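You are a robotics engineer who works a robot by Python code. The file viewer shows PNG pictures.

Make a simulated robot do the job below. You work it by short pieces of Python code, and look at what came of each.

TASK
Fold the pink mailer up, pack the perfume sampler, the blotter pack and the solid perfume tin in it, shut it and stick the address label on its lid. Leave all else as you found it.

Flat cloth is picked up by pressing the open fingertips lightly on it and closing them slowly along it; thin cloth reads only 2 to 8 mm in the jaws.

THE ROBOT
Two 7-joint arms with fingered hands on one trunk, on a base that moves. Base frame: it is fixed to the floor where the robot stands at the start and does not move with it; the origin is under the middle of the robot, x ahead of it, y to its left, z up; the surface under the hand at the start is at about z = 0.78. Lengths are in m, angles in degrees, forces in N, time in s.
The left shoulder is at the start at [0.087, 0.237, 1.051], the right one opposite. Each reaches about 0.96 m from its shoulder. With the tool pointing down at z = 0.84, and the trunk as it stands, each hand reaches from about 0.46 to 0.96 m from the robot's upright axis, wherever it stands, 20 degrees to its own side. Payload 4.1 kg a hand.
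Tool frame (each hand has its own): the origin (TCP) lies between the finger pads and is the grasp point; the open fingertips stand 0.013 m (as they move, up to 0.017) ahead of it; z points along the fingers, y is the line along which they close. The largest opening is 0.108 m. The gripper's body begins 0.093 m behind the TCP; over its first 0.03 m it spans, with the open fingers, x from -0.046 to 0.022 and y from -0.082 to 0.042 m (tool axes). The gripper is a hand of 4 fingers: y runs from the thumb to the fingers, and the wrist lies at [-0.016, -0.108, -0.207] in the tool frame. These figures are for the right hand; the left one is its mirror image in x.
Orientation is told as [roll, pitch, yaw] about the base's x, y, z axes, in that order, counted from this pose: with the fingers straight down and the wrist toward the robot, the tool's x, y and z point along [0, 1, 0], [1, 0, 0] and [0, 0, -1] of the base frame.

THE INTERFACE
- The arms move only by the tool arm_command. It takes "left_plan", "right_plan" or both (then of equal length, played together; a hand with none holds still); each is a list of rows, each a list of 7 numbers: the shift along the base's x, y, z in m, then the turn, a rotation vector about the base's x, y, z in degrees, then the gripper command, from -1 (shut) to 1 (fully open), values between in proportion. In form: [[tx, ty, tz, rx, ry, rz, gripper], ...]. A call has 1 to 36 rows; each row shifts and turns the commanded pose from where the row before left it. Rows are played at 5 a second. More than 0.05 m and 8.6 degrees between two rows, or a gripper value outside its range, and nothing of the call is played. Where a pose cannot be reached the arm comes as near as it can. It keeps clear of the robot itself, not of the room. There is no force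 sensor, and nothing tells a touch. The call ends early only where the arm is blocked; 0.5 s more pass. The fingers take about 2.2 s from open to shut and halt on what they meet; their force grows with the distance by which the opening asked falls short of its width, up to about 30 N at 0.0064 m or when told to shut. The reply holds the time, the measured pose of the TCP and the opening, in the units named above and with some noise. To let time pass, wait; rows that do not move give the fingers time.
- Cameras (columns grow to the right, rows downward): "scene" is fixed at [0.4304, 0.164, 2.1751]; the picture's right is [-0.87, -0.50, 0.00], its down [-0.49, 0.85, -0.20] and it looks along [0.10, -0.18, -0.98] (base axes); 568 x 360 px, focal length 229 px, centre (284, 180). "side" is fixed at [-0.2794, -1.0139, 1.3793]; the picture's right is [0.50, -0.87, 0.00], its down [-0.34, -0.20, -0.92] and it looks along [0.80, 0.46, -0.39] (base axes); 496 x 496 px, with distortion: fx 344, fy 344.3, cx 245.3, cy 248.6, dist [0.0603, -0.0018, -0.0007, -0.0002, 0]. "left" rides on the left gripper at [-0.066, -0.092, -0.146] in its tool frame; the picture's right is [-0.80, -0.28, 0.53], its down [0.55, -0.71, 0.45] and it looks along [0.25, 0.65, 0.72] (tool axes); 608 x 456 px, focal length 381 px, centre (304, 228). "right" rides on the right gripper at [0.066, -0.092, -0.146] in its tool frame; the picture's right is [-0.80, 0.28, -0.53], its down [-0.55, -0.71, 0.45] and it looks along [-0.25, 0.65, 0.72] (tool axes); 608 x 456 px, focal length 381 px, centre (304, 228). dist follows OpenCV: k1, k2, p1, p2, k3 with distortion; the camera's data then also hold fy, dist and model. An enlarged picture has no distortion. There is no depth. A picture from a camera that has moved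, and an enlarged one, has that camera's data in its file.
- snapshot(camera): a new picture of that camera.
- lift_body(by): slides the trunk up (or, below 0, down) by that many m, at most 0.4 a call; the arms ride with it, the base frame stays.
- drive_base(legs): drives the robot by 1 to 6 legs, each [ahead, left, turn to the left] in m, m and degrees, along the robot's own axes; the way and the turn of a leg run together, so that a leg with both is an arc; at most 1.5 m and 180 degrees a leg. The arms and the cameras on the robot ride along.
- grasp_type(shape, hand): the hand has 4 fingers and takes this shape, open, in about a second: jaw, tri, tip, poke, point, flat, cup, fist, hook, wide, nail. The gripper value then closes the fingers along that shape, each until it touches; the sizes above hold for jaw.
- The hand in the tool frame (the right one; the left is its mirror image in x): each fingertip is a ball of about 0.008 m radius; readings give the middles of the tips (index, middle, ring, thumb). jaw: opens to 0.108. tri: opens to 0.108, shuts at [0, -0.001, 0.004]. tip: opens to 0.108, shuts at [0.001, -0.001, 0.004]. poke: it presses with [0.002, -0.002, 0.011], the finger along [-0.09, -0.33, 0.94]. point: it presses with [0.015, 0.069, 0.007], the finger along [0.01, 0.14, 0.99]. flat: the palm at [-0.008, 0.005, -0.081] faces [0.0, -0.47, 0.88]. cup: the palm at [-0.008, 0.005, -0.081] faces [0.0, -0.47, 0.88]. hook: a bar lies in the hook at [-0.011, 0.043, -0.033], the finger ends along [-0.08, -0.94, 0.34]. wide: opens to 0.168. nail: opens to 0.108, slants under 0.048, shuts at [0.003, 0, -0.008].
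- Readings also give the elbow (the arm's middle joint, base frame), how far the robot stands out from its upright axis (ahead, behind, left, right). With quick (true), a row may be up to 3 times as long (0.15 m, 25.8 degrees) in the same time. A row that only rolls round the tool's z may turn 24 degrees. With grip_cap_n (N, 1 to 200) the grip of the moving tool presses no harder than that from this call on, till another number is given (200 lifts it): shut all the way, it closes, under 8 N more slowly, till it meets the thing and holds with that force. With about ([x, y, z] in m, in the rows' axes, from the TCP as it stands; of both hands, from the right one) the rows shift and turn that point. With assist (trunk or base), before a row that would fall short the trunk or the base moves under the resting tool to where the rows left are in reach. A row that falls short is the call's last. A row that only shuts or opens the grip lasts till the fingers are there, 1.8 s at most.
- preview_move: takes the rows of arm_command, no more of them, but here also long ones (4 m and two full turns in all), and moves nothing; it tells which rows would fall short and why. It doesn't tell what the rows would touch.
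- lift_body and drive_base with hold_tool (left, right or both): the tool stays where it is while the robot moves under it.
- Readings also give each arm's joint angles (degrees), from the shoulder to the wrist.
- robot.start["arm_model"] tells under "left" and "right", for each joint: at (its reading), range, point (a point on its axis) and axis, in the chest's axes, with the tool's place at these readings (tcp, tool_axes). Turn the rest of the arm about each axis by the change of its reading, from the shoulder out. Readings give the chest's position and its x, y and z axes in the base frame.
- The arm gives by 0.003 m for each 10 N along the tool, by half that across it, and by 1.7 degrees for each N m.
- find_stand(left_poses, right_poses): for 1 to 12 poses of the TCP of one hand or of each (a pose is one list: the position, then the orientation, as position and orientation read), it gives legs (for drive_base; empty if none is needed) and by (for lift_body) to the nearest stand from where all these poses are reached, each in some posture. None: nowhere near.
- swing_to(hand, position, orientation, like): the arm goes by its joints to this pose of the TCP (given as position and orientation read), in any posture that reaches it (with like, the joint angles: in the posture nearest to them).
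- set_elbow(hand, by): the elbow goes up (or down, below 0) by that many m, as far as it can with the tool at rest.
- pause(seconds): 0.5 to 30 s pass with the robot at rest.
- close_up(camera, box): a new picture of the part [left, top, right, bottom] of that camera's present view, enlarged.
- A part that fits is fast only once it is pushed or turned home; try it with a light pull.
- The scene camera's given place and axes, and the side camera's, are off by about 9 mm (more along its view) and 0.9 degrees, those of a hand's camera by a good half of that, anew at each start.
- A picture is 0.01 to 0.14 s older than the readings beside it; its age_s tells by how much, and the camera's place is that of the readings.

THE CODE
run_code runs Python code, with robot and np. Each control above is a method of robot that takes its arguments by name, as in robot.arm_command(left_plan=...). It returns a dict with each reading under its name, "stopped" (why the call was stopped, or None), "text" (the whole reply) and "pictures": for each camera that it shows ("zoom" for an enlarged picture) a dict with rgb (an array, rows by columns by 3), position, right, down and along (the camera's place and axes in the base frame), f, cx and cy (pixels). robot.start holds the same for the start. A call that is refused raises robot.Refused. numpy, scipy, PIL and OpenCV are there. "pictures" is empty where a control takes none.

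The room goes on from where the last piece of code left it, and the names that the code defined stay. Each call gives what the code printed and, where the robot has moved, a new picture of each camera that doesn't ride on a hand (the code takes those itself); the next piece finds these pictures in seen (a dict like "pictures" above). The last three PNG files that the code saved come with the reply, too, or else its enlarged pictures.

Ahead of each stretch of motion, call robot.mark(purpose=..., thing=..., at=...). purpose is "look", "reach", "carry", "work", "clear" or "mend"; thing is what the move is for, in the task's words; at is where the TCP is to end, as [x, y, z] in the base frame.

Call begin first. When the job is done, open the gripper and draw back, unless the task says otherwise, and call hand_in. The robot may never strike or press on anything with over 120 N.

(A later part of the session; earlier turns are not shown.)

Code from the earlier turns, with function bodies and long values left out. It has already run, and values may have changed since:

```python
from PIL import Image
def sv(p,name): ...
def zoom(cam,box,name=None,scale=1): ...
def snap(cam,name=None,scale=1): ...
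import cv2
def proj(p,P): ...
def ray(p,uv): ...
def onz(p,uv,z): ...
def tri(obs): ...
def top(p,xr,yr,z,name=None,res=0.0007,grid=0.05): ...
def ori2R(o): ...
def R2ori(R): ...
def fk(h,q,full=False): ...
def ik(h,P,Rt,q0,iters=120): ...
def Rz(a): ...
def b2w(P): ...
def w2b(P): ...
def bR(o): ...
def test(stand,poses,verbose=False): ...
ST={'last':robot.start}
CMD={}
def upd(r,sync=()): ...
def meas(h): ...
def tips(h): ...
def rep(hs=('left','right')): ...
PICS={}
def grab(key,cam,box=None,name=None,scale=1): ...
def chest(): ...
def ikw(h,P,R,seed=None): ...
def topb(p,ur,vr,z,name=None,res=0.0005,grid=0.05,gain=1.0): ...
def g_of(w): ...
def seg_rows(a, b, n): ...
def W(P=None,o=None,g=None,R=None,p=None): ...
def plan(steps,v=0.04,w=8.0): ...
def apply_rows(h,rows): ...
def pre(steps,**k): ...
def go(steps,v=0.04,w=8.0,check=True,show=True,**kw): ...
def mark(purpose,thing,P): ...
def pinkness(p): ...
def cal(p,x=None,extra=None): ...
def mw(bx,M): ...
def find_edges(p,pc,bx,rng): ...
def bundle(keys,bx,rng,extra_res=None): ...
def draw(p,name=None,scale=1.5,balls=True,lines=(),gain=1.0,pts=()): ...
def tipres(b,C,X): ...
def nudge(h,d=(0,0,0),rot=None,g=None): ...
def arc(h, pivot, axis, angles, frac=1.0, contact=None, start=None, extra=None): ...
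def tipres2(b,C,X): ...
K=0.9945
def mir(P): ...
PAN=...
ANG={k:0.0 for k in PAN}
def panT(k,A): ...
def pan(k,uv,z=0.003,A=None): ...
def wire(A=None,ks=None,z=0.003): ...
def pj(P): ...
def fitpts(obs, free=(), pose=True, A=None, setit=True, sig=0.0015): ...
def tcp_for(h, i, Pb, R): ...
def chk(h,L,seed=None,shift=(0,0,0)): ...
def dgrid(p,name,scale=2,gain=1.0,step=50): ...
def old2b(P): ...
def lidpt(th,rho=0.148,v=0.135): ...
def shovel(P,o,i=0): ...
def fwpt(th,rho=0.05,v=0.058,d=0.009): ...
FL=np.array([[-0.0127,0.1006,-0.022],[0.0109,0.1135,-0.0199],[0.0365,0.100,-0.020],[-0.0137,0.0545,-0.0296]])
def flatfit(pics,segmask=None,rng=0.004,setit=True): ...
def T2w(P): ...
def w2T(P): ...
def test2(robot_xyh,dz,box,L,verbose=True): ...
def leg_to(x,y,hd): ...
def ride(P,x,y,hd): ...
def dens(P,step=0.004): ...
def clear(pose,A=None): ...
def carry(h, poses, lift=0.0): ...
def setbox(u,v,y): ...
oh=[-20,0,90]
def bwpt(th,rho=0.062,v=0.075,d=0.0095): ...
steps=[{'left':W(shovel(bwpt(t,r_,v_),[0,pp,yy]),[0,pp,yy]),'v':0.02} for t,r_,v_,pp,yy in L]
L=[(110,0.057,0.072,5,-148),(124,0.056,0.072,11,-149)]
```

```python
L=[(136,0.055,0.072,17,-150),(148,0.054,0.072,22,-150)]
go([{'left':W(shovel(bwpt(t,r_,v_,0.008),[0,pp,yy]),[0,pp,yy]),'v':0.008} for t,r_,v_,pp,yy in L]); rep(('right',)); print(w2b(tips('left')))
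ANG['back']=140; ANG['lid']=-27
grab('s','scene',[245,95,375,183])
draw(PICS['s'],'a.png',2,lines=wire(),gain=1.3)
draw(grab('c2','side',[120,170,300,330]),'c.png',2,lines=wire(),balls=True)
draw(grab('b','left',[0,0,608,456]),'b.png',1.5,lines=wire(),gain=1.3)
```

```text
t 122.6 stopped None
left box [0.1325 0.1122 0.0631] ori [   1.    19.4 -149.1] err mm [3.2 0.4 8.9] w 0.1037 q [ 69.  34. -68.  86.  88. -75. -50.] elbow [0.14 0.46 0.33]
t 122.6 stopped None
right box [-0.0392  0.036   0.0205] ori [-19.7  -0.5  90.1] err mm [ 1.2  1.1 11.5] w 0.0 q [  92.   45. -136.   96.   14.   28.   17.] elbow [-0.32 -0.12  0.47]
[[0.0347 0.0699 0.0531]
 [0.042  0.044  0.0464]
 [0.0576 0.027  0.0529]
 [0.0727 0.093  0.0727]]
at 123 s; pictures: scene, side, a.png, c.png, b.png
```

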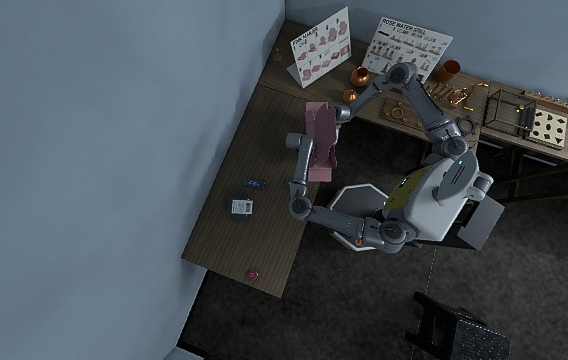

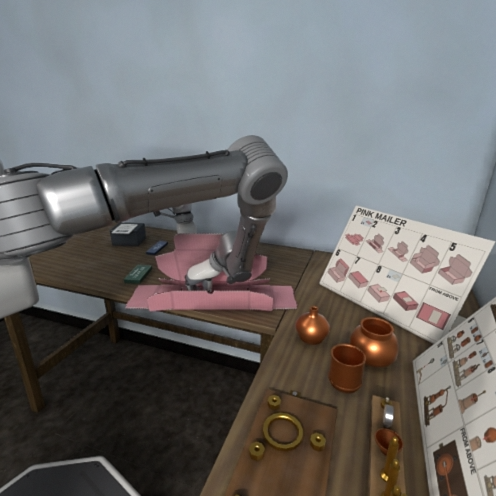

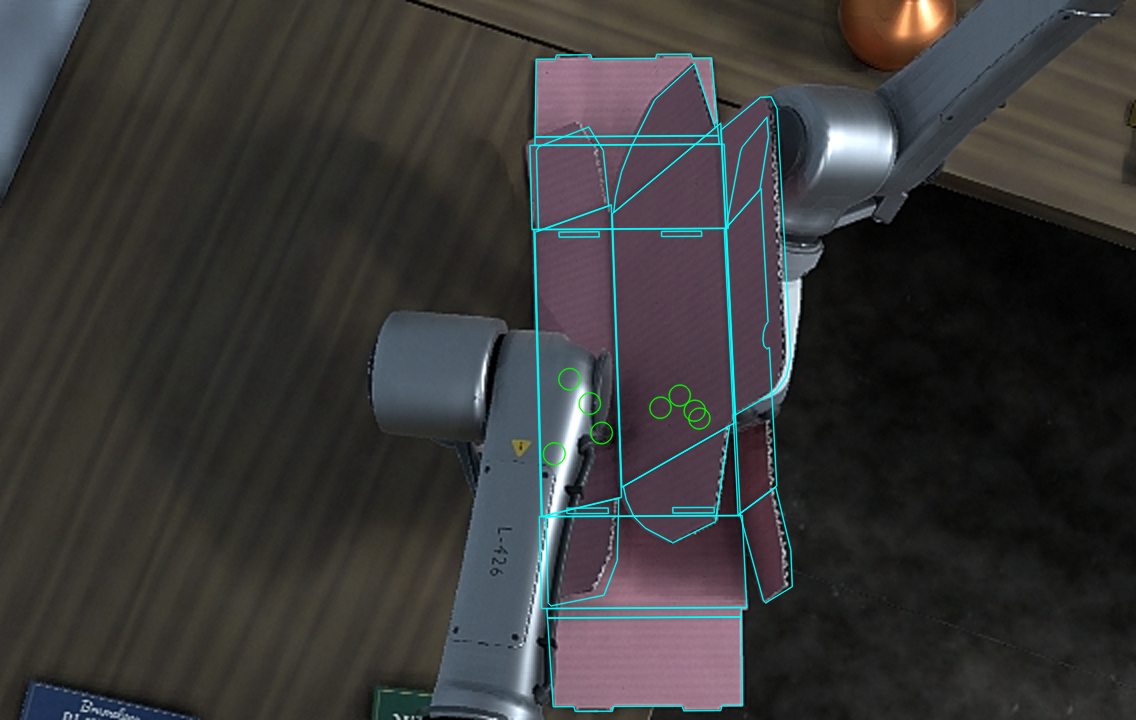

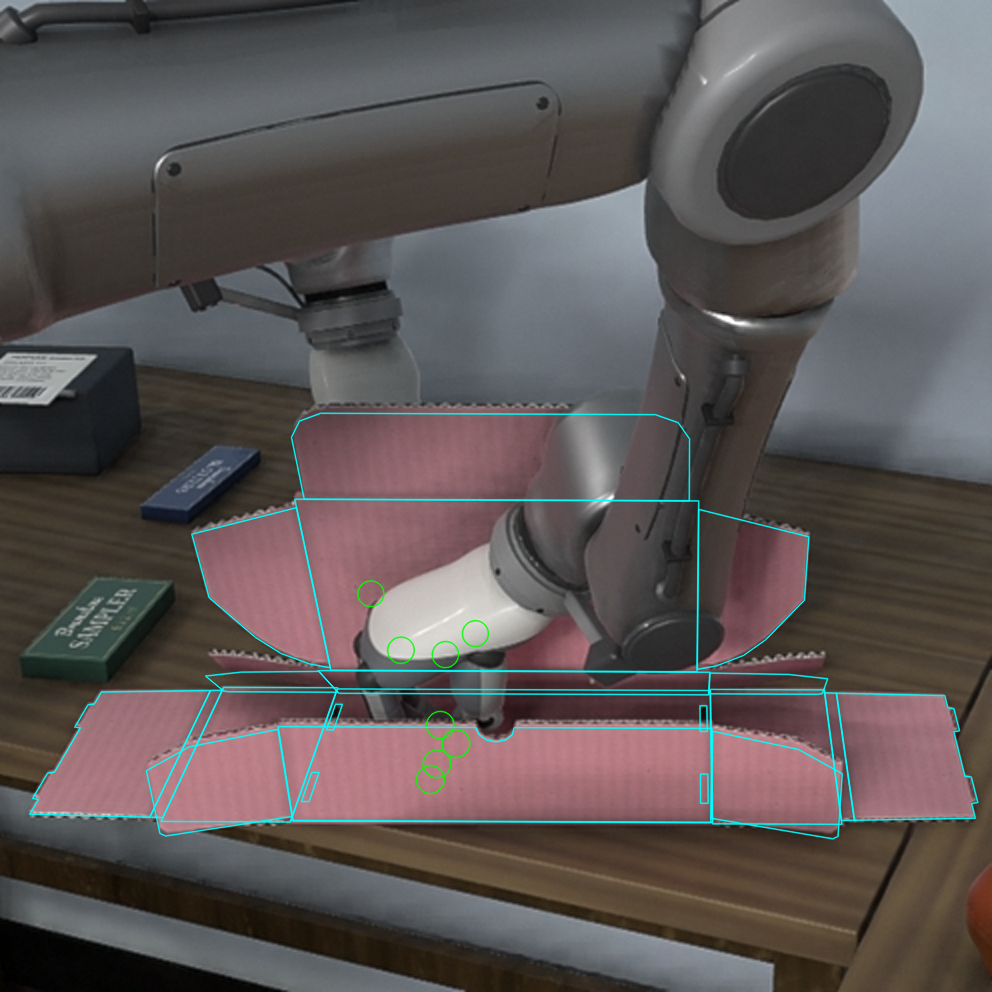

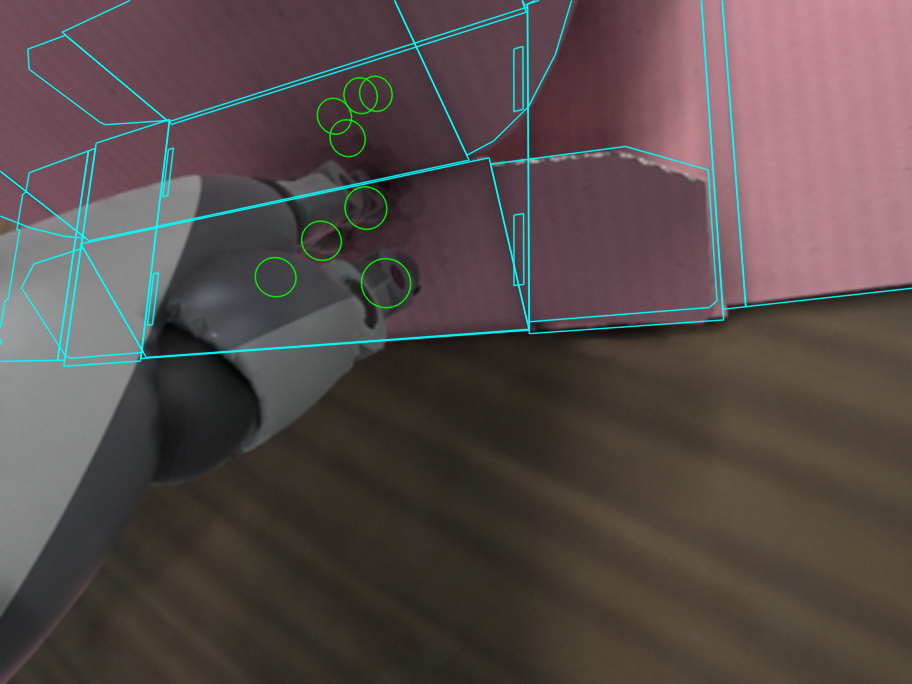

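```python
import inspect
p=grab('s0','scene',[245,95,375,183],'a.png')
p=grab('s1','side',[120,170,300,330],'b.png')
p=snap('scene','c.png',2)
```

```text
at 123 s; pictures: a.png, b.png, c.png
```

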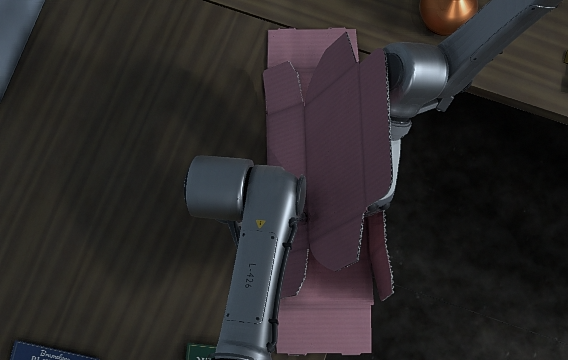

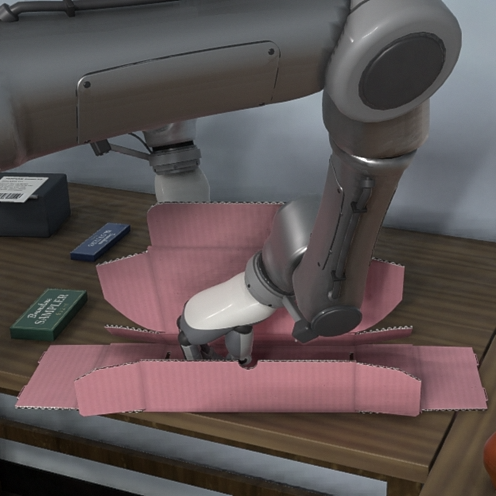

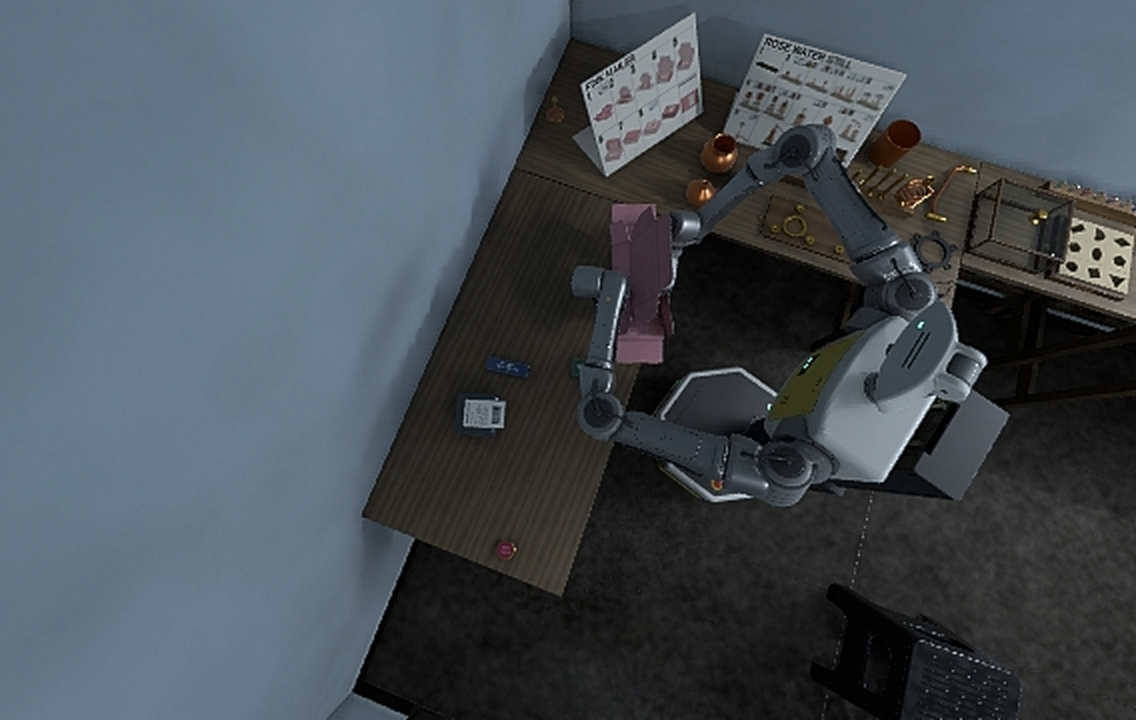

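```python
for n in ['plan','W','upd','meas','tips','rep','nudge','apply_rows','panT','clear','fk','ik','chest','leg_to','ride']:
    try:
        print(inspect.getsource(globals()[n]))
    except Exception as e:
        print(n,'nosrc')
rep()
print(ST['last']['text'])
```

```text
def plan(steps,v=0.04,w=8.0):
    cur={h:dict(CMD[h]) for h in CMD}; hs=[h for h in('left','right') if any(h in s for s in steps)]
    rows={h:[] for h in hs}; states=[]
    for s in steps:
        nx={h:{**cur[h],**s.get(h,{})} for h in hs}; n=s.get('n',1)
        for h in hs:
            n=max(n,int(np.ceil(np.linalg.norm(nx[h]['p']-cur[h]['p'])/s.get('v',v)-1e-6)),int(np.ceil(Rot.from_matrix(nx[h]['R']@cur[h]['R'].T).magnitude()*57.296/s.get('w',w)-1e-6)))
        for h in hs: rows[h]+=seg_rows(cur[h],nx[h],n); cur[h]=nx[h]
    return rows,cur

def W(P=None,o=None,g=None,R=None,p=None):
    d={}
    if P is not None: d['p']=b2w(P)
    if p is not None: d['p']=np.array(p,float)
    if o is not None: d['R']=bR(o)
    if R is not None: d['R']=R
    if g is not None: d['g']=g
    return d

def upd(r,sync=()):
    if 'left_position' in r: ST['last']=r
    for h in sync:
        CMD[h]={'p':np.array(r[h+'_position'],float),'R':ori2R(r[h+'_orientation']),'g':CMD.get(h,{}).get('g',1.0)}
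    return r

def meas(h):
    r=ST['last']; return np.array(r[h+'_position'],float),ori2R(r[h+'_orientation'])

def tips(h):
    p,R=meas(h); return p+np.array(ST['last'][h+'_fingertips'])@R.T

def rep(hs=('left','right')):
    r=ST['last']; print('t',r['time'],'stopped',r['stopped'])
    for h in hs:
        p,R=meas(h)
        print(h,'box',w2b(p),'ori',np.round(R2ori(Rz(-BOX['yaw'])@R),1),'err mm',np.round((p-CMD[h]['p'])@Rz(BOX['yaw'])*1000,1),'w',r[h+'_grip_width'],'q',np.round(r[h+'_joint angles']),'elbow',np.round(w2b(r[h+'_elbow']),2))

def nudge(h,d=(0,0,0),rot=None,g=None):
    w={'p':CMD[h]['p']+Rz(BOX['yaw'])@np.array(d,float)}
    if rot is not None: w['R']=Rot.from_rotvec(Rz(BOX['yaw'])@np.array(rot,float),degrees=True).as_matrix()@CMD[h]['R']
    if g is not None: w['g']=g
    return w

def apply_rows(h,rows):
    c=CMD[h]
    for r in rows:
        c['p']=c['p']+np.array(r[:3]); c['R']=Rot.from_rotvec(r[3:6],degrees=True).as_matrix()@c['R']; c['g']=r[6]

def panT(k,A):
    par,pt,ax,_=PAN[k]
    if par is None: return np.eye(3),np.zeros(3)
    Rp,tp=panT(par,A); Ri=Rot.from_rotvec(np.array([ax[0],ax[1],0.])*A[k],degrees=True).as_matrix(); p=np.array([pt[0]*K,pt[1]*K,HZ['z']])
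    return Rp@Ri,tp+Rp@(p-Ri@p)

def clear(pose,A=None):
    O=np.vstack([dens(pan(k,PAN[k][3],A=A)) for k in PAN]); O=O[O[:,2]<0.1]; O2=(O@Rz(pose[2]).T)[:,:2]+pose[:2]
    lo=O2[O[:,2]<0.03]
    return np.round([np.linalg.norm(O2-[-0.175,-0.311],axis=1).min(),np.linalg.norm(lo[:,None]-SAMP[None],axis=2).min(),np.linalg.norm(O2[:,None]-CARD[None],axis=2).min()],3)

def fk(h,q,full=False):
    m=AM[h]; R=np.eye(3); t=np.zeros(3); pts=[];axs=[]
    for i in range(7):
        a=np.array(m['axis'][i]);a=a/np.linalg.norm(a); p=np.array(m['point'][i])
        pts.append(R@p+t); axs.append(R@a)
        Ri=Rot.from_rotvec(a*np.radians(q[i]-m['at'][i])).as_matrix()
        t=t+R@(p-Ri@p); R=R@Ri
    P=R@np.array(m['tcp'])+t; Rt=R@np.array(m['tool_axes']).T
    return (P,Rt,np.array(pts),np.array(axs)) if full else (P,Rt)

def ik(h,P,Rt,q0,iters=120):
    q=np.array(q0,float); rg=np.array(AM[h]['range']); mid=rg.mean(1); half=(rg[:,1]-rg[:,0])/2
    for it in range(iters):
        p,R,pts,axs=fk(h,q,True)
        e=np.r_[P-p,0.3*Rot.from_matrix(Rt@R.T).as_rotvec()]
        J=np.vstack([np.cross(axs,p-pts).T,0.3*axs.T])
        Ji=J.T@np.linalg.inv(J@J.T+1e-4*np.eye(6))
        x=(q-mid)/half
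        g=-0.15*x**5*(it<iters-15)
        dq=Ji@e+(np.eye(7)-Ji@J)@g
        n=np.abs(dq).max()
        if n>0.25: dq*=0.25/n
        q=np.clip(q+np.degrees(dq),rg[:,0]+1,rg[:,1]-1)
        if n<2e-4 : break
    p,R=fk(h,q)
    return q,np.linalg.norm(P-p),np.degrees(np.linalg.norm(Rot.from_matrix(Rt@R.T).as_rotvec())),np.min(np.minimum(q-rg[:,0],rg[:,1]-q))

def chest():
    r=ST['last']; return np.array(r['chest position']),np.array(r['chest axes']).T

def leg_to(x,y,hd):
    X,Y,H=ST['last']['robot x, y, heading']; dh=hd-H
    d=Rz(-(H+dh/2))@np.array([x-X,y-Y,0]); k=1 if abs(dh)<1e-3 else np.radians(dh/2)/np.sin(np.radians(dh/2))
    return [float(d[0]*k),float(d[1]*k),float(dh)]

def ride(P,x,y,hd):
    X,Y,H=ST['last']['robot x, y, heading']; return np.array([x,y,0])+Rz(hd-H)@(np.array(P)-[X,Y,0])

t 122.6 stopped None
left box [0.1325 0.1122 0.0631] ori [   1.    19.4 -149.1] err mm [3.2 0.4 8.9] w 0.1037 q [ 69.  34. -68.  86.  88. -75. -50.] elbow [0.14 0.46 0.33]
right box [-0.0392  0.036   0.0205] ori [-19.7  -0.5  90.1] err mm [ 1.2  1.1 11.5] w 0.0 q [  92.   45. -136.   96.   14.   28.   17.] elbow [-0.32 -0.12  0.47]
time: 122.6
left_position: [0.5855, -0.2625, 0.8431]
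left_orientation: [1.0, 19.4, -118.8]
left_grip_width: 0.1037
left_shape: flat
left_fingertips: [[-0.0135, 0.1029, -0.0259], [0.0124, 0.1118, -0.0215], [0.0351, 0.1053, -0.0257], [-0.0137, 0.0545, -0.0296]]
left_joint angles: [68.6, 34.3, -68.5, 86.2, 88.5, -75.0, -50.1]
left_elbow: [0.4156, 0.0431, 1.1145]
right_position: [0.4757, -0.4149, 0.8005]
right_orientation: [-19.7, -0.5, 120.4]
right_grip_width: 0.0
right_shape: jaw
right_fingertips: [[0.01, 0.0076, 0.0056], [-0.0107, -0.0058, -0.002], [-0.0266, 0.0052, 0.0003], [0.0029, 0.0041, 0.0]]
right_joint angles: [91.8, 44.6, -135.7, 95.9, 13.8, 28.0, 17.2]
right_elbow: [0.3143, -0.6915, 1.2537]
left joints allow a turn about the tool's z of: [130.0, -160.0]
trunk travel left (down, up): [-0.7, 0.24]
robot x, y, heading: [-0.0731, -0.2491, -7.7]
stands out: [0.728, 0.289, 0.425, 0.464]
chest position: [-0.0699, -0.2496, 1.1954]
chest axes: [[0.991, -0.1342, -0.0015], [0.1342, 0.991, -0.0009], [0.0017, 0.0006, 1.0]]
at 123 s; pictures: none, as the robot has not moved
```

```python
def jawtips(h,w):
    f=np.clip(w/0.108,0,1); o=np.array([[0.009,0.061,0.004],[-0.01,0.062,0.004],[-0.028,0.062,0],[-0.007,-0.061,0.002]]); s=np.array([[0.009,0.008,0.004],[-0.01,0.008,0.004],[-0.028,0.008,0],[0.001,-0.009,0.003]])
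    t=s+(o-s)*f
    return t*([-1,1,1] if h=='left' else [1,1,1])
def caps(h,T):
    # capsules (a,b,r) in the tool frame, T = fingertips in the tool frame
    m=np.array([-1,1,1]) if h=='left' else np.array([1,1,1]); T=np.array(T)*m; C=[]
    for i,x in enumerate([0.013,-0.009,-0.031]):
        k=np.array([x,0.026,-0.072]); t=T[i]; d=t-k; L=np.linalg.norm(d); e=d/L
        n=np.array([0,e[2],-e[1]]); n/=np.linalg.norm(n); hh=np.sqrt(max(0.049**2-(L/2)**2,0))*0.85
        j=k+d*0.5+n*hh; C+=[(k,j,0.0095,'f%d'%i),(j,t,0.008,'f%d'%i)]
    k=np.array([-0.004,-0.035,-0.085]); t=T[3]; d=t-k; L=np.linalg.norm(d); e=d/L; n=-np.array([0,e[2],-e[1]]); n/=np.linalg.norm(n)
    j=k+d*0.5+n*np.sqrt(max(0.051**2-(L/2)**2,0))*0.7; C+=[(k,j,0.011,'th'),(j,t,0.008,'th')]
    for x in(0.004,-0.028): C.append((np.array([x,0.016,-0.088]),np.array([x*0.6-0.005,-0.04,-0.122]),0.02,'palm'))
    C.append((np.array([-0.014,-0.05,-0.128]),np.array([-0.016,-0.075,-0.16]),0.032,'neck'))
    C.append((np.array([-0.016,-0.095,-0.19]),np.array([-0.016,-0.108,-0.207]),0.055,'wrist'))
    C.append((np.array([0.066,-0.095,-0.155]),np.array([0.06,-0.105,-0.165]),0.027,'cam'))
    return [(a*m,b*m,r,n) for a,b,r,n in C]
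def spheres(h,p,R,T):
    S=[];N=[]
    for a,b,r,n in caps(h,T):
        k=max(2,int(np.linalg.norm(b-a)/0.006)+1)
        for s in np.linspace(0,1,k): S.append(np.r_[p+R@(a+(b-a)*s),r]); N.append(n)
    return np.array(S),np.array(N)
def drawhand(p,name,scale=2,hs=('left','right'),lines=(),gain=1.2):
    im=draw(p,None,scale,False,lines,gain); pc=cal(p)
    for h in hs:
        P,R=meas(h); S,N=spheres(h,P,R,ST['last'][h+'_fingertips']); mask=np.zeros(im.shape[:2],np.uint8)
        for s in S:
            z=(s[:3]-pc['position'])@pc['along']
            if z>0.03: cv2.circle(mask,tuple(np.round(proj(pc,s[:3])*scale).astype(int)),int(s[3]*pc['f']/z*scale),255,-1)
        cs,_=cv2.findContours(mask,cv2.RETR_LIST,cv2.CHAIN_APPROX_NONE); cv2.drawContours(im,cs,-1,(0,255,0),1)
    Image.fromarray(im).save(name)
drawhand(PICS['s1'],'a.png',2)
p=grab('l','left'); drawhand(p,'b.png',1.5,lines=wire())
p=grab('r','right'); drawhand(p,'c.png',1.5,lines=wire())
```

```text
at 123 s; pictures: a.png, b.png, c.png
```

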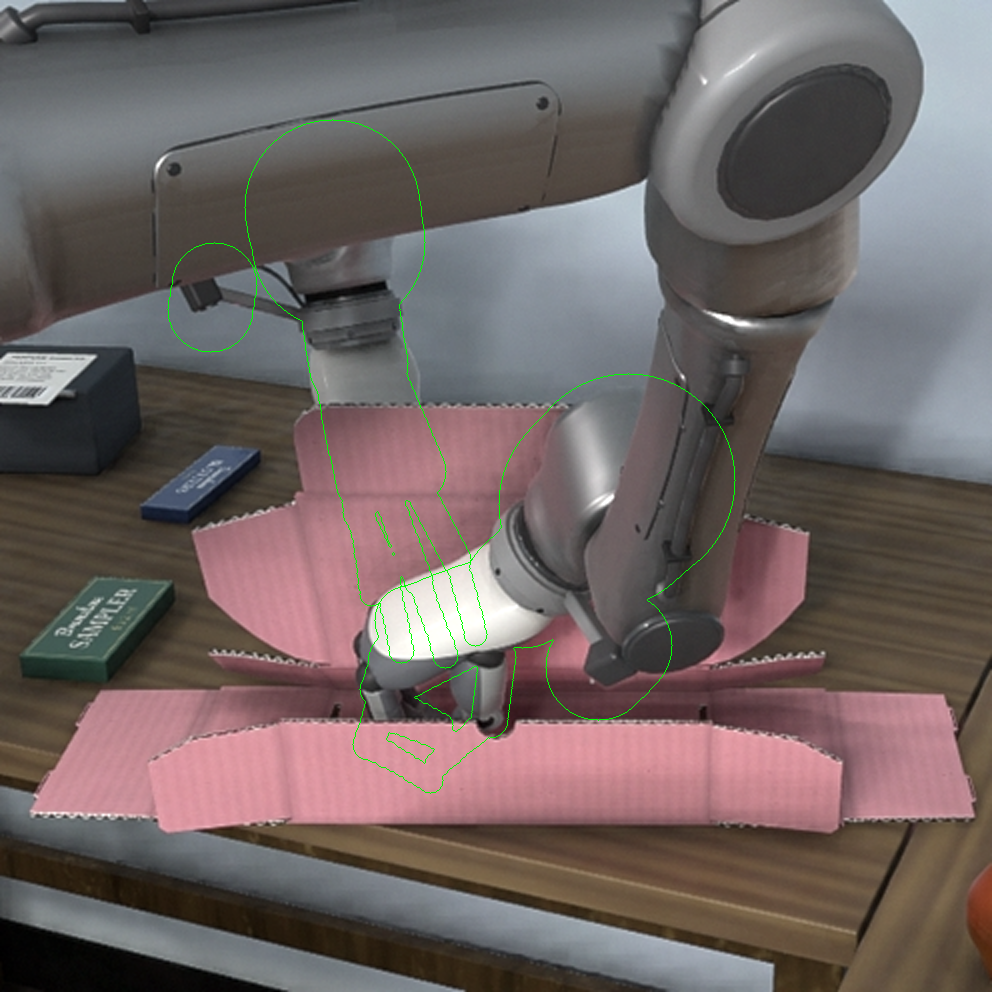

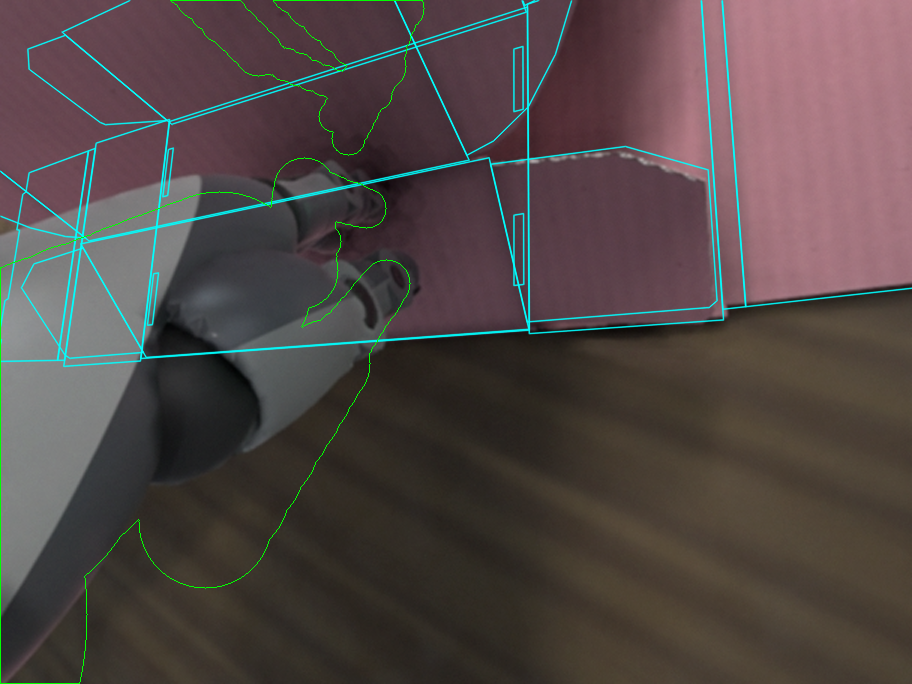

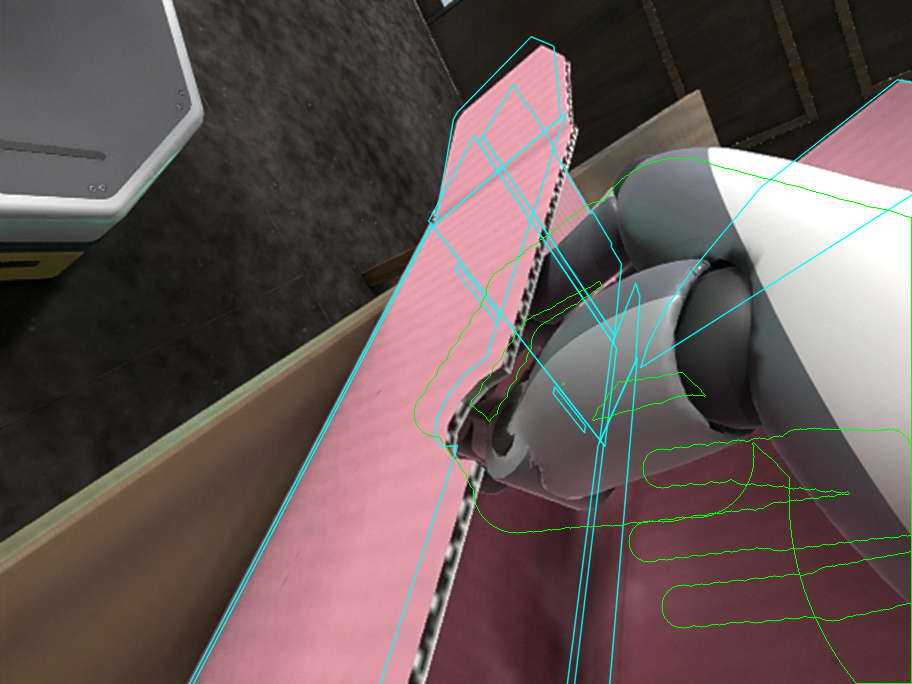

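```python
from matplotlib.path import Path as _P
```

```text
Traceback (most recent call last):
  File "code87", line 1, in <module>
    from matplotlib.path import Path as _P
ModuleNotFoundError: No module named 'matplotlib'
at 123 s; pictures: none, as the robot has not moved
```

```python
def polyd(Q,poly):
    poly=np.array(poly,float); a=poly; b=np.roll(poly,-1,0); d=b-a
    t=np.clip(((Q[:,None]-a)*d).sum(2)/(d*d).sum(1),0,1); D=np.linalg.norm(Q[:,None]-a-t[...,None]*d,axis=2).min(1)
    y=Q[:,1:2]; x=Q[:,0:1]
    with np.errstate(divide='ignore',invalid='ignore'):
        cr=((a[:,1]>y)!=(b[:,1]>y))&(x<a[:,0]+(y-a[:,1])*d[:,0]/d[:,1])
    return np.where(cr.sum(1)%2==1,0,D)
def gaps(h,p,R,T,A=None,thr=0.012,ks=None):
    A={**ANG,**(A or {})}; S,N=spheres(h,p,R,T); B=np.array([w2b(s[:3]) for s in S]); out={}
    for k in (ks or PAN):
        Rp,tp=panT(k,A); L=(B-tp)@Rp; d=np.hypot(polyd(L[:,:2],np.array(PAN[k][3])*K),L[:,2]-0.0015)-S[:,3]-0.0015; i=d.argmin()
        if d[i]<thr: out[k]='%s %.0f'%(N[i],d[i]*1000)
    Tt=np.array([w2T(s[:3])[:2] for s in S]); z=S[:,2]-0.78
    du=np.where(Tt[:,1]>-0.22,np.maximum(-0.181-Tt[:,0],0),np.maximum(0,0)); du=np.minimum(np.maximum(-0.181-Tt[:,0],0),np.maximum(Tt[:,1]+0.22,0))
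    d=np.hypot(du,np.maximum(z,0))-S[:,3]; i=d.argmin()
    if d[i]<thr+0.005: out['TABLE']='%s %.0f'%(N[i],d[i]*1000)
    d=np.hypot(np.maximum(np.linalg.norm(Tt-[-0.175,-0.311],axis=1)-0.047,0),np.maximum(z-0.095,0))-S[:,3]; i=d.argmin()
    if d[i]<0.04: out['FLASK']='%s %.0f'%(N[i],d[i]*1000)
    return out
def hh(pl,Rl,Tl,pr,Rr,Tr):
    a,na=spheres('left',pl,Rl,Tl); b,nb=spheres('right',pr,Rr,Tr)
    D=np.linalg.norm(a[:,None,:3]-b[None,:,:3],axis=2)-a[:,None,3]-b[None,:,3]; i,j=np.unravel_index(D.argmin(),D.shape); return '%s-%s %.0f'%(na[i],nb[j],D[i,j]*1000)
def trial(h,L,T,seed=None):
    q=seed if seed is not None else ST['last'][h+'_joint angles']; c,Rc=chest()
    for P,o,A in L:
        q,ep,er,mg=ikw(h,b2w(P),bR(o),q); el=w2b(Rc@fk(h,q,True)[2][3]+c)
        print(np.round(P,3),np.round(o),'q',np.round(q).astype(int),'mg %d%s'%(mg,' !!' if ep>0.002 or er>1 else ''),'el',np.round(el,2),gaps(h,b2w(P),bR(o),T,A))
print(w2b(tips('left')[0]),w2b(tips('left')[1]),w2b(tips('left')[2]), w2b(CMD['left']['p']))
L=[]
for th,o,v,lid in [(137,[0,22,-150],0.07,-23),(120,[0,14,-142],0.085,-15),(105,[0,6,-132],0.10,-13),(90,[0,0,-120],0.12,-12),(72,[0,0,-108],0.145,-12),(55,[0,0,-100],0.165,-12)]:
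    P=shovel(bwpt(th,0.058,v),o,0); L.append((P,o,{'back':max(th,74),'lid':lid,'beL':-8}))
trial('left',L,FL)
```

```text
[0.0347 0.0699 0.0531] [0.042  0.044  0.0464] [0.0576 0.027  0.0529] [0.1293 0.1118 0.0542]
[0.135 0.11  0.065] [   0   22 -150] q [ 73  33 -75  83  92 -73 -51] mg 42 el [0.14 0.44 0.36] {'back': 'f1 -3', 'lid': 'f0 7'}
[0.145 0.138 0.059] [   0   14 -142] q [ 67  39 -69  87  94 -70 -48] mg 45 el [0.15 0.5  0.34] {'back': 'f0 0', 'lid': 'f0 7'}
[0.149 0.168 0.049] [   0    6 -132] q [ 58  45 -61  93  93 -65 -43] mg 50 el [0.15 0.56 0.31] {'back': 'f0 0', 'lid': 'f0 6', 'beL': 'f0 11', 'dustL': 'f0 9'}
[0.147 0.201 0.038] [   0    0 -120] q [ 48  51 -55 101  87 -57 -33] mg 42 el [0.14 0.62 0.28] {'back': 'f0 0', 'lid': 'f0 10', 'beL': 'f0 -0', 'dustL': 'f0 6'}
[0.147 0.237 0.032] [   0    0 -108] q [ 43  56 -55 110  77 -51 -17] mg 34 el [0.13 0.67 0.28] {'beL': 'f0 -3', 'dustL': 'f0 9'}
[0.148 0.262 0.022] [   0    0 -100] q [ 38  59 -55 114  68 -49  -6] mg 29 el [0.12 0.7  0.27] {'beL': 'f0 9'}
at 123 s; pictures: none, as the robot has not moved
```

```python
L=[]
for th,rho,o,v,lid in [(120,0.057,[0,14,-142],0.085,-15),(103,0.055,[0,7,-132],0.098,-13),(84,0.053,[0,3,-122],0.115,-12),(63,0.052,[0,3,-110],0.14,-12),(48,0.054,[0,4,-102],0.165,-12)]:
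    P=shovel(bwpt(th,rho,v),o,0); L.append((P,o,{'back':max(th,74),'lid':lid,'beL':-8}))
trial('left',L,FL)
mark('reach','back left ear of the pink mailer',L[-1][0])
go([{'left':W(P,o)} for P,o,A in L],v=0.02,w=6)
p=grab('s0','scene',[245,95,375,183],'a.png')
p=grab('s1','side',[120,170,300,330],'b.png',2)
p=grab('l','left',None,'c.png',1.5)
```

```text
[0.145 0.138 0.059] [   0   14 -142] q [ 66  39 -68  87  93 -70 -48] mg 44 el [0.15 0.5  0.33] {'back': 'f0 0', 'lid': 'f0 8'}
[0.152 0.166 0.048] [   0    7 -132] q [ 59  44 -62  92  92 -65 -43] mg 49 el [0.15 0.55 0.31] {'back': 'f0 0', 'lid': 'f0 8', 'dustL': 'f0 10'}
[0.156 0.194 0.037] [   0    3 -122] q [ 51  49 -57  98  88 -60 -35] mg 45 el [0.14 0.6  0.29] {'back': 'f0 0', 'lid': 'f0 8', 'beL': 'f0 1', 'dustL': 'f0 3'}
[0.155 0.231 0.027] [   0    3 -110] q [ 46  55 -58 107  78 -54 -19] mg 37 el [0.14 0.65 0.28] {'beL': 'f0 4', 'dustL': 'f0 9'}
[0.153 0.262 0.02 ] [   0    4 -102] q [ 42  59 -58 112  70 -52  -8] mg 31 el [0.13 0.68 0.28] {'beL': 'f0 12'}
t 126.3 stopped None
left box [0.1529 0.2624 0.0214] ori [   0.1    3.9 -101.9] err mm [-0.5  0.4  1.1] w 0.0 q [ 43.  60. -60. 114.  70. -50.  -6.] elbow [0.13 0.69 0.29]
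at 126 s; pictures: scene, side, a.png, b.png, c.png
```

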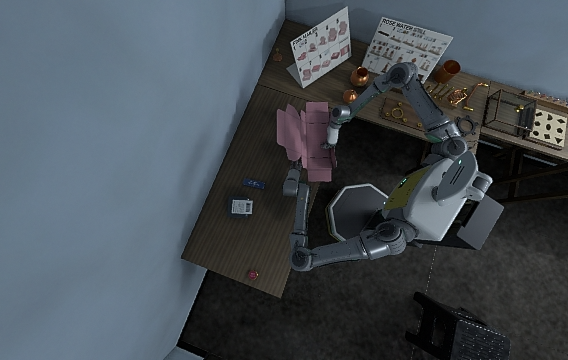

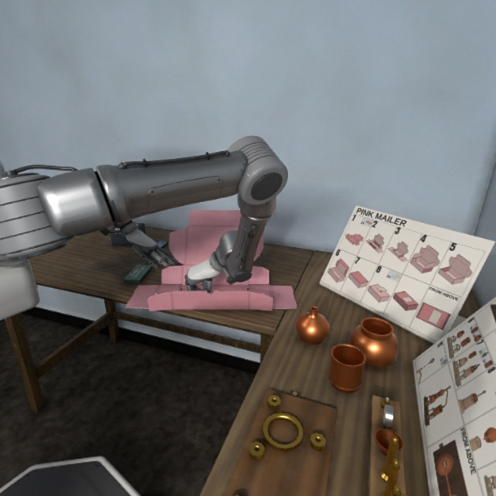

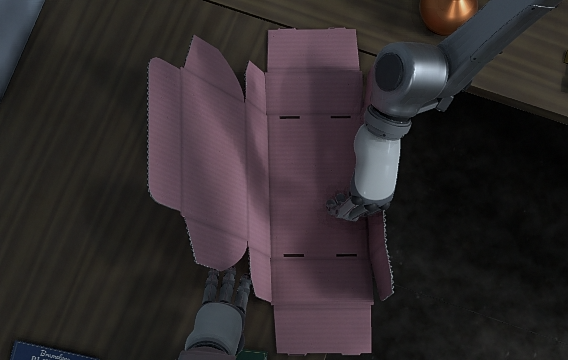

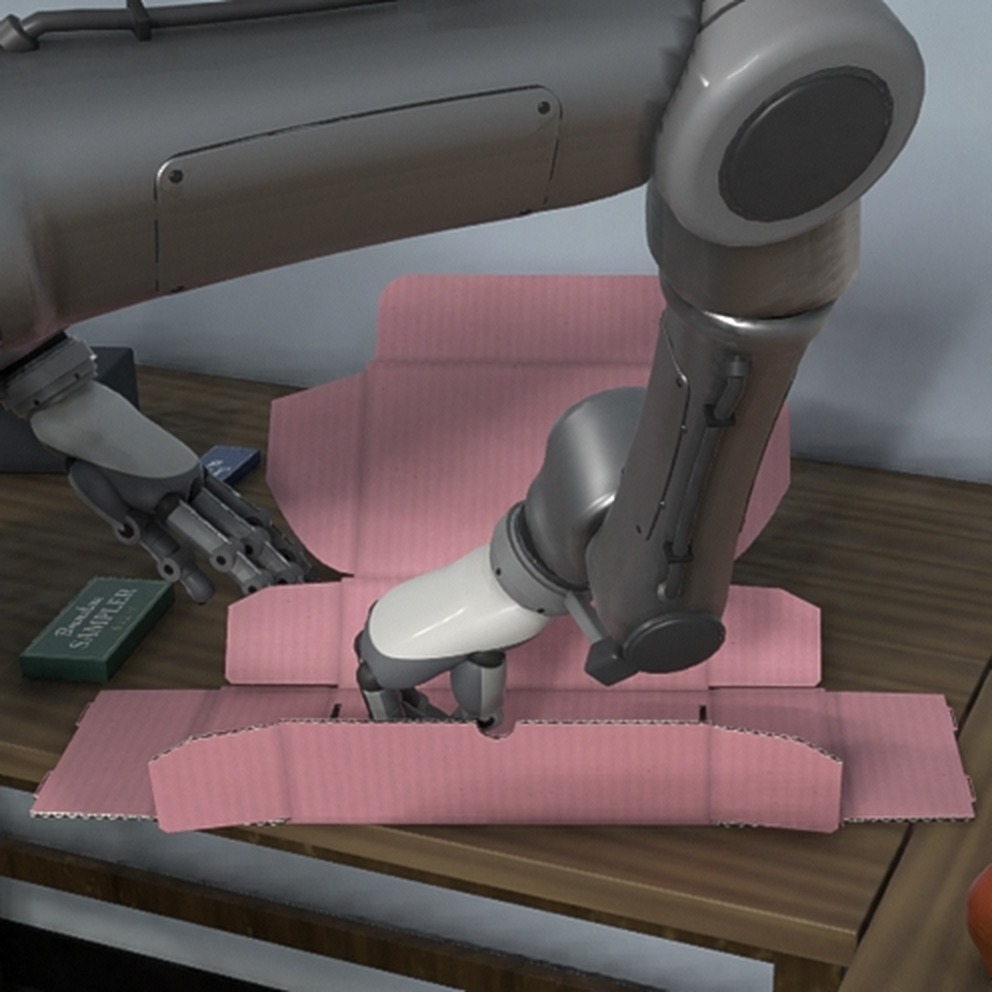

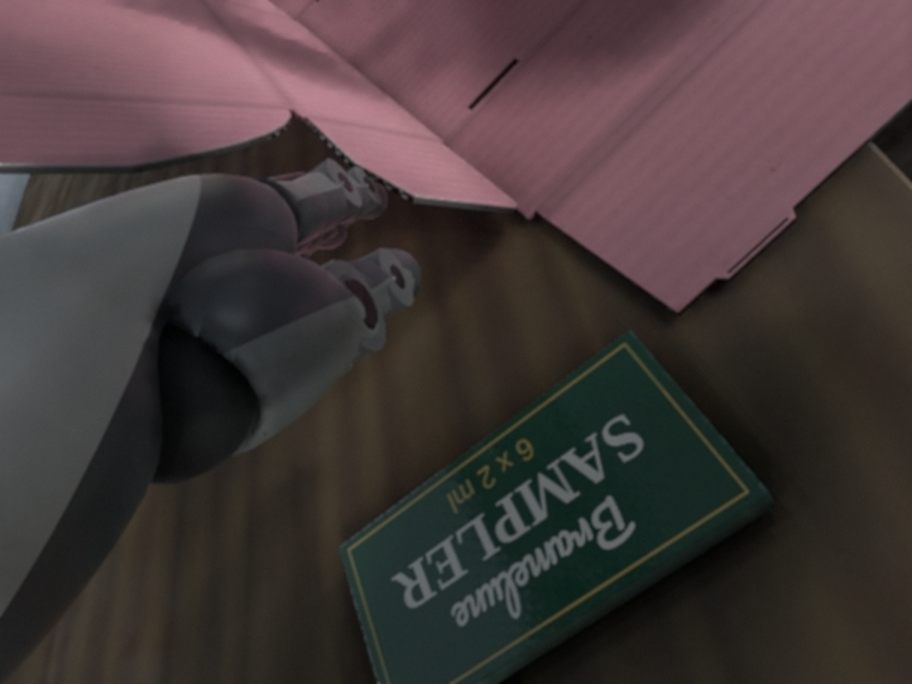

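```python
ANG.update(back=72,lid=-12,beL=-5,beR=-5,front=80)
obs=[('s1','tuck',(0.2993,0.106),0.003,(377,361),2),('s1','lid',(0.1492,0.1112),0.003,(352,577),2),
('s1','beL',(0.131,0.1918),0.003,(227,607),2),('s1','beR',(0.131,-0.1918),0.003,(820,607),2),('s1','beL',(0.1436,0.167),0.003,(267,586),2),('s1','beR',(0.1436,-0.167),0.003,(781,587),2),
('s1','dustL',(0.2705,0.1732),0.003,(272,401),2),('s1','feL',(-0.131,0.1918),0.0,(149,763),2),('s1','feR',(-0.131,-0.1918),0.0,(842,763),2),
('s1','front',(-0.1488,0.0105),0.0,(478,724),2),('s1','inL',(0.0716,0.2703),0.003,(101,690),2),('s1','inR',(0.0716,-0.2703),0.003,(945,695),2),
('l','inL',(0.0716,0.2703),0.003,(678,310),1.5),('l','beL',(0.131,0.1918),0.003,(413,198),1.5),('l','floor',(0.057,0.1155),0.003,(471,107),1.5),('l','floor',(0.025,0.1155),0.003,(516,60),1.5),
('s0','dustL',(0.2705,0.1732),0.003,(194,261),1),('s0','dustR',(0.2705,-0.1732),0.003,(194,36),1),('s0','beR',(0.131,-0.1918),0.003,(249,61),1),('s0','inR',(0.0716,-0.2703),0.003,(268,30),1),('s0','inL',(-0.0716,0.2703),0.003,(373,352),1),('s0','feL',(-0.131,0.1918),0.0015,(393,292),1)]
fitpts(obs,free=('back','lid','beL','beR','front','feL','feR'))
draw(PICS['s0'],'a.png',2,False,wire(),1.3); draw(PICS['s1'],'b.png',2,False,wire(),1.1); draw(PICS['l'],'c.png',1.5,True,wire(),1.5)
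```

```text
shift mm (u,v) [-0.  -0.1] yaw 0.21 {'back': np.float64(55.9), 'lid': np.float64(-6.7), 'beL': np.float64(1.5), 'beR': np.float64(-0.7), 'front': np.float64(83.6), 'feL': np.float64(-11.0), 'feR': np.float64(-9.6)} res mm [-1.7  2.4  1.6  1.7  0.9  0.   0.4  1.4  0.6  1.3  0.8  1.8 -0.1  2.2 -0.1  0.3  0.5  0.1 -0.3 -0.6 -0.2  1.8 -0.4 -0.1  0.   2.2 -0.3 -0.5 -1.9  1.6 -0.4
  0.1  2.9  2.9 -0.9 -1.5 -0.  -1.2 -0.8 -0.5 -1.7  0.9 -0.   1. ]
at 126 s; pictures: a.png, b.png, c.png
```

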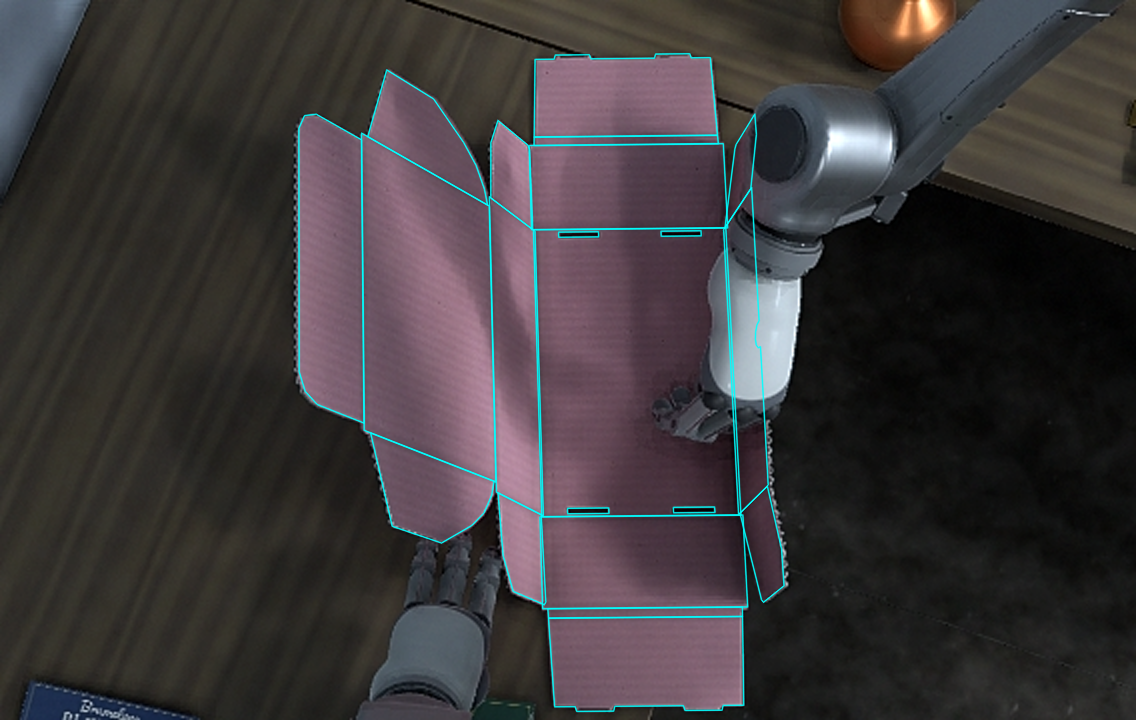

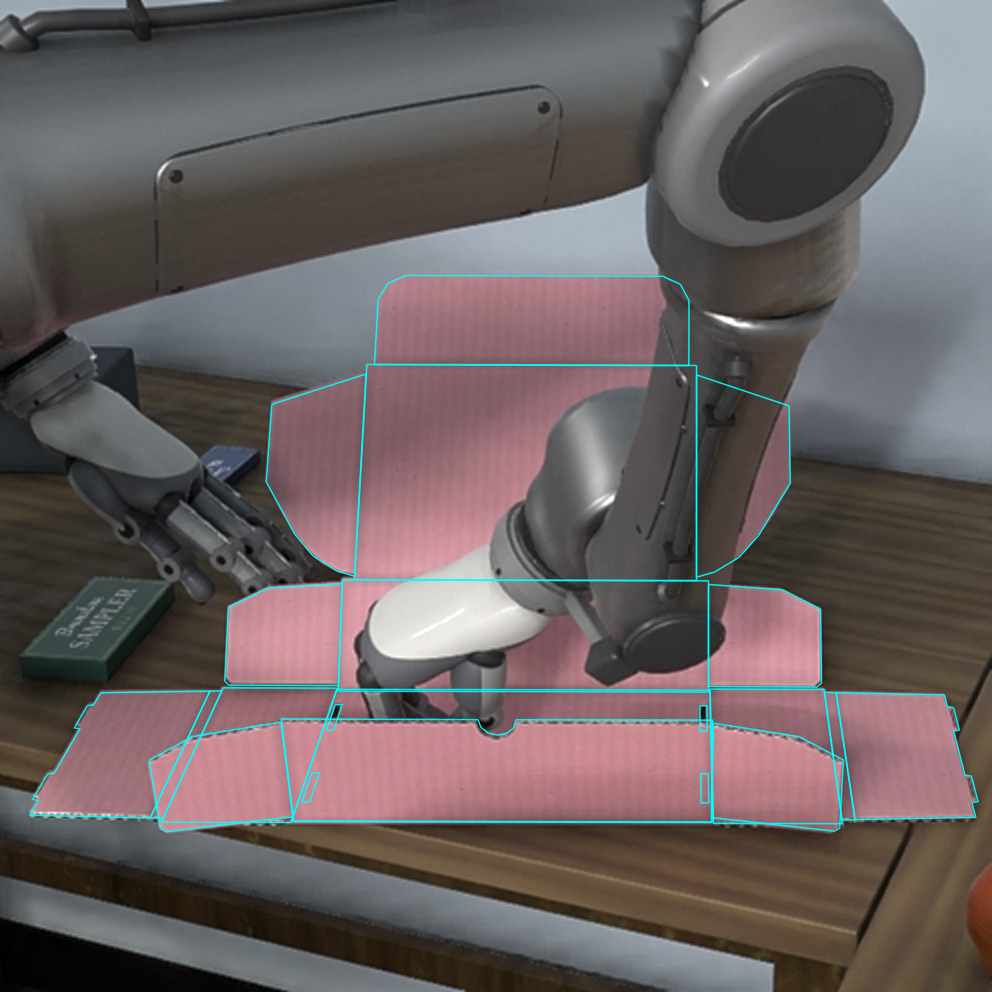

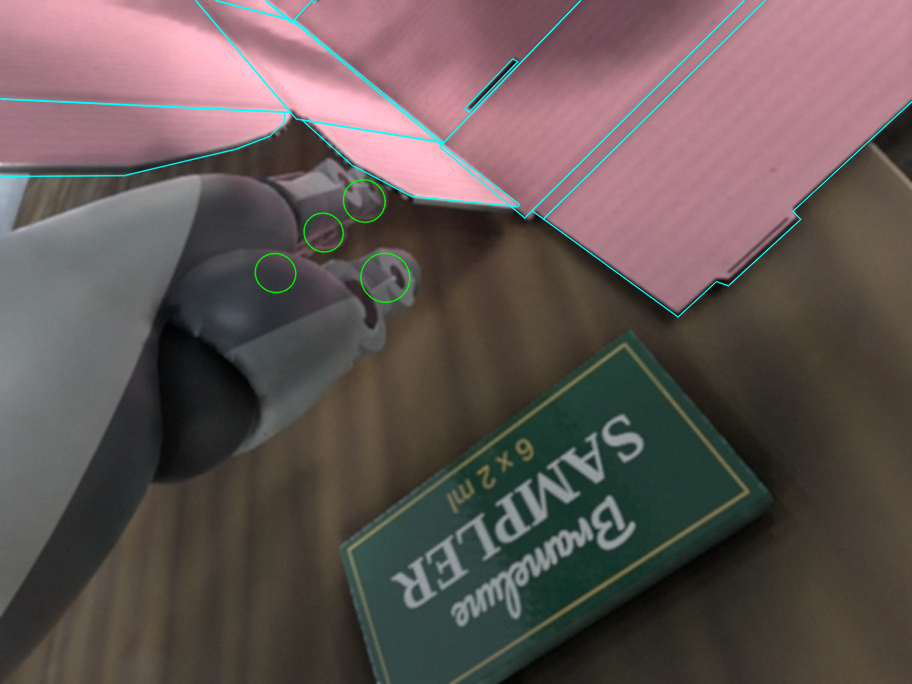

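```python
def lidpt(th,lam,h,v=0.085,d=0.0095):
    t=np.radians(th); s=np.radians(th+lam)
    if h<0: return bwpt(th,0.0722+h,v,d)
    return [0.0766+0.0722*np.cos(t)+h*np.cos(s)+d*np.sin(s),v,0.0015+0.0722*np.sin(t)+h*np.sin(s)-d*np.cos(s)]
S1=[(56,-7,0.035,0.175,0.022,[0,-4,-108]),(56,-7,0.085,0.15,0.022,[0,-14,-122]),(58,-5,0.118,0.105,0.014,[0,-20,-135]),(68,2,0.124,0.095,0.0095,[0,-16,-138]),(78,10,0.125,0.09,0.0095,[0,-10,-140]),(85,24,0.125,0.09,0.0095,[0,-2,-140]),(90,42,0.125,0.09,0.0095,[0,6,-140])]
L=[(shovel(lidpt(th,lam,h,v,d),o,0),o,{'back':th,'lid':lam}) for th,lam,h,v,d,o in S1]
trial('left',L,FL)
S2=[(97,38,0.09,0.09,0.0095,[0,10,-142]),(106,29,0.052,0.09,0.0095,[0,12,-144]),(113,19,0.018,0.088,0.0095,[0,14,-145]),(121,8,-0.012,0.085,0.0095,[0,15,-145])]
L2=[(shovel(lidpt(th,lam,h,v,d),o,0),o,{'back':th,'lid':lam}) for th,lam,h,v,d,o in S2]
trial('left',L2,FL)
pr,Rr=meas('right')
for P,o,A in L[-2:]+L2: print(gaps('right',pr,Rr,ST['last']['right_fingertips'],A),hh(b2w(P),bR(o),FL,pr,Rr,ST['last']['right_fingertips']))
```

```text
[0.199 0.265 0.044] [   0   -4 -108] q [ 40  60 -49 104  89 -51 -31] mg 39 el [0.13 0.7  0.29] {}
[0.249 0.222 0.065] [   0  -14 -122] q [ 43  45 -31  79 102 -73 -62] mg 41 el [0.13 0.61 0.25] {'dustL': 'f0 7'}
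[0.268 0.158 0.093] [   0  -20 -135] q [ 61  32 -29  43 107 -90 -84] mg 24 el [0.13 0.48 0.3 ] {'lid': 'f0 4', 'dustL': 'f0 5'}
[0.231 0.146 0.133] [   0  -16 -138] q [ 60  37 -35  61 110 -86 -73] mg 28 el [0.14 0.51 0.3 ] {'lid': 'f0 0', 'tuck': 'f0 9', 'dustL': 'f0 7'}
[0.187 0.141 0.158] [   0  -10 -140] q [ 61  41 -42  77 109 -81 -62] mg 33 el [0.15 0.53 0.32] {'lid': 'f0 0'}
[0.136 0.144 0.169] [   0   -2 -140] q [ 64  46 -51  92 106 -75 -49] mg 40 el [0.16 0.54 0.35] {'lid': 'f0 0'}
[0.087 0.146 0.162] [   0    6 -140] q [ 69  47 -61 103 100 -70 -36] mg 40 el [0.16 0.53 0.37] {'lid': 'f0 0'}
[0.1   0.143 0.139] [   0   10 -142] q [ 71  45 -65 100  99 -70 -39] mg 44 el [0.16 0.52 0.37] {'lid': 'f0 0'}
[0.117 0.14  0.114] [   0   12 -144] q [ 70  43 -67  95  98 -71 -44] mg 43 el [0.16 0.51 0.37] {'lid': 'f1 -0'}
[0.135 0.137 0.091] [   0   14 -145] q [ 70  41 -68  90  96 -72 -48] mg 43 el [0.15 0.49 0.36] {'back': 'f1 6', 'lid': 'f1 -1'}
[0.145 0.134 0.063] [   0   15 -145] q [ 69  39 -70  86  95 -71 -51] mg 44 el [0.15 0.49 0.34] {'back': 'f0 0', 'lid': 'f0 6'}
{'floor': 'f0 1', 'front': 'f0 2', 'TABLE': 'f0 4'} f1-palm 100
{'floor': 'f0 1', 'front': 'f0 2', 'lid': 'wrist 11', 'tuck': 'wrist -27', 'TABLE': 'f0 4'} f1-palm 47
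{'floor': 'f0 1', 'front': 'f0 2', 'lid': 'wrist -0', 'tuck': 'wrist -46', 'TABLE': 'f0 4'} f1-palm 37
{'floor': 'f0 1', 'front': 'f0 2', 'lid': 'wrist -9', 'tuck': 'wrist -56', 'TABLE': 'f0 4'} f1-palm 46
{'floor': 'f0 1', 'front': 'f0 2', 'lid': 'wrist -12', 'tuck': 'wrist -53', 'TABLE': 'f0 4'} f0-f2 55
{'floor': 'f0 1', 'front': 'f0 2', 'lid': 'wrist -15', 'tuck': 'wrist -52', 'TABLE': 'f0 4'} f0-f2 58
at 126 s; pictures: none, as the robot has not moved
```

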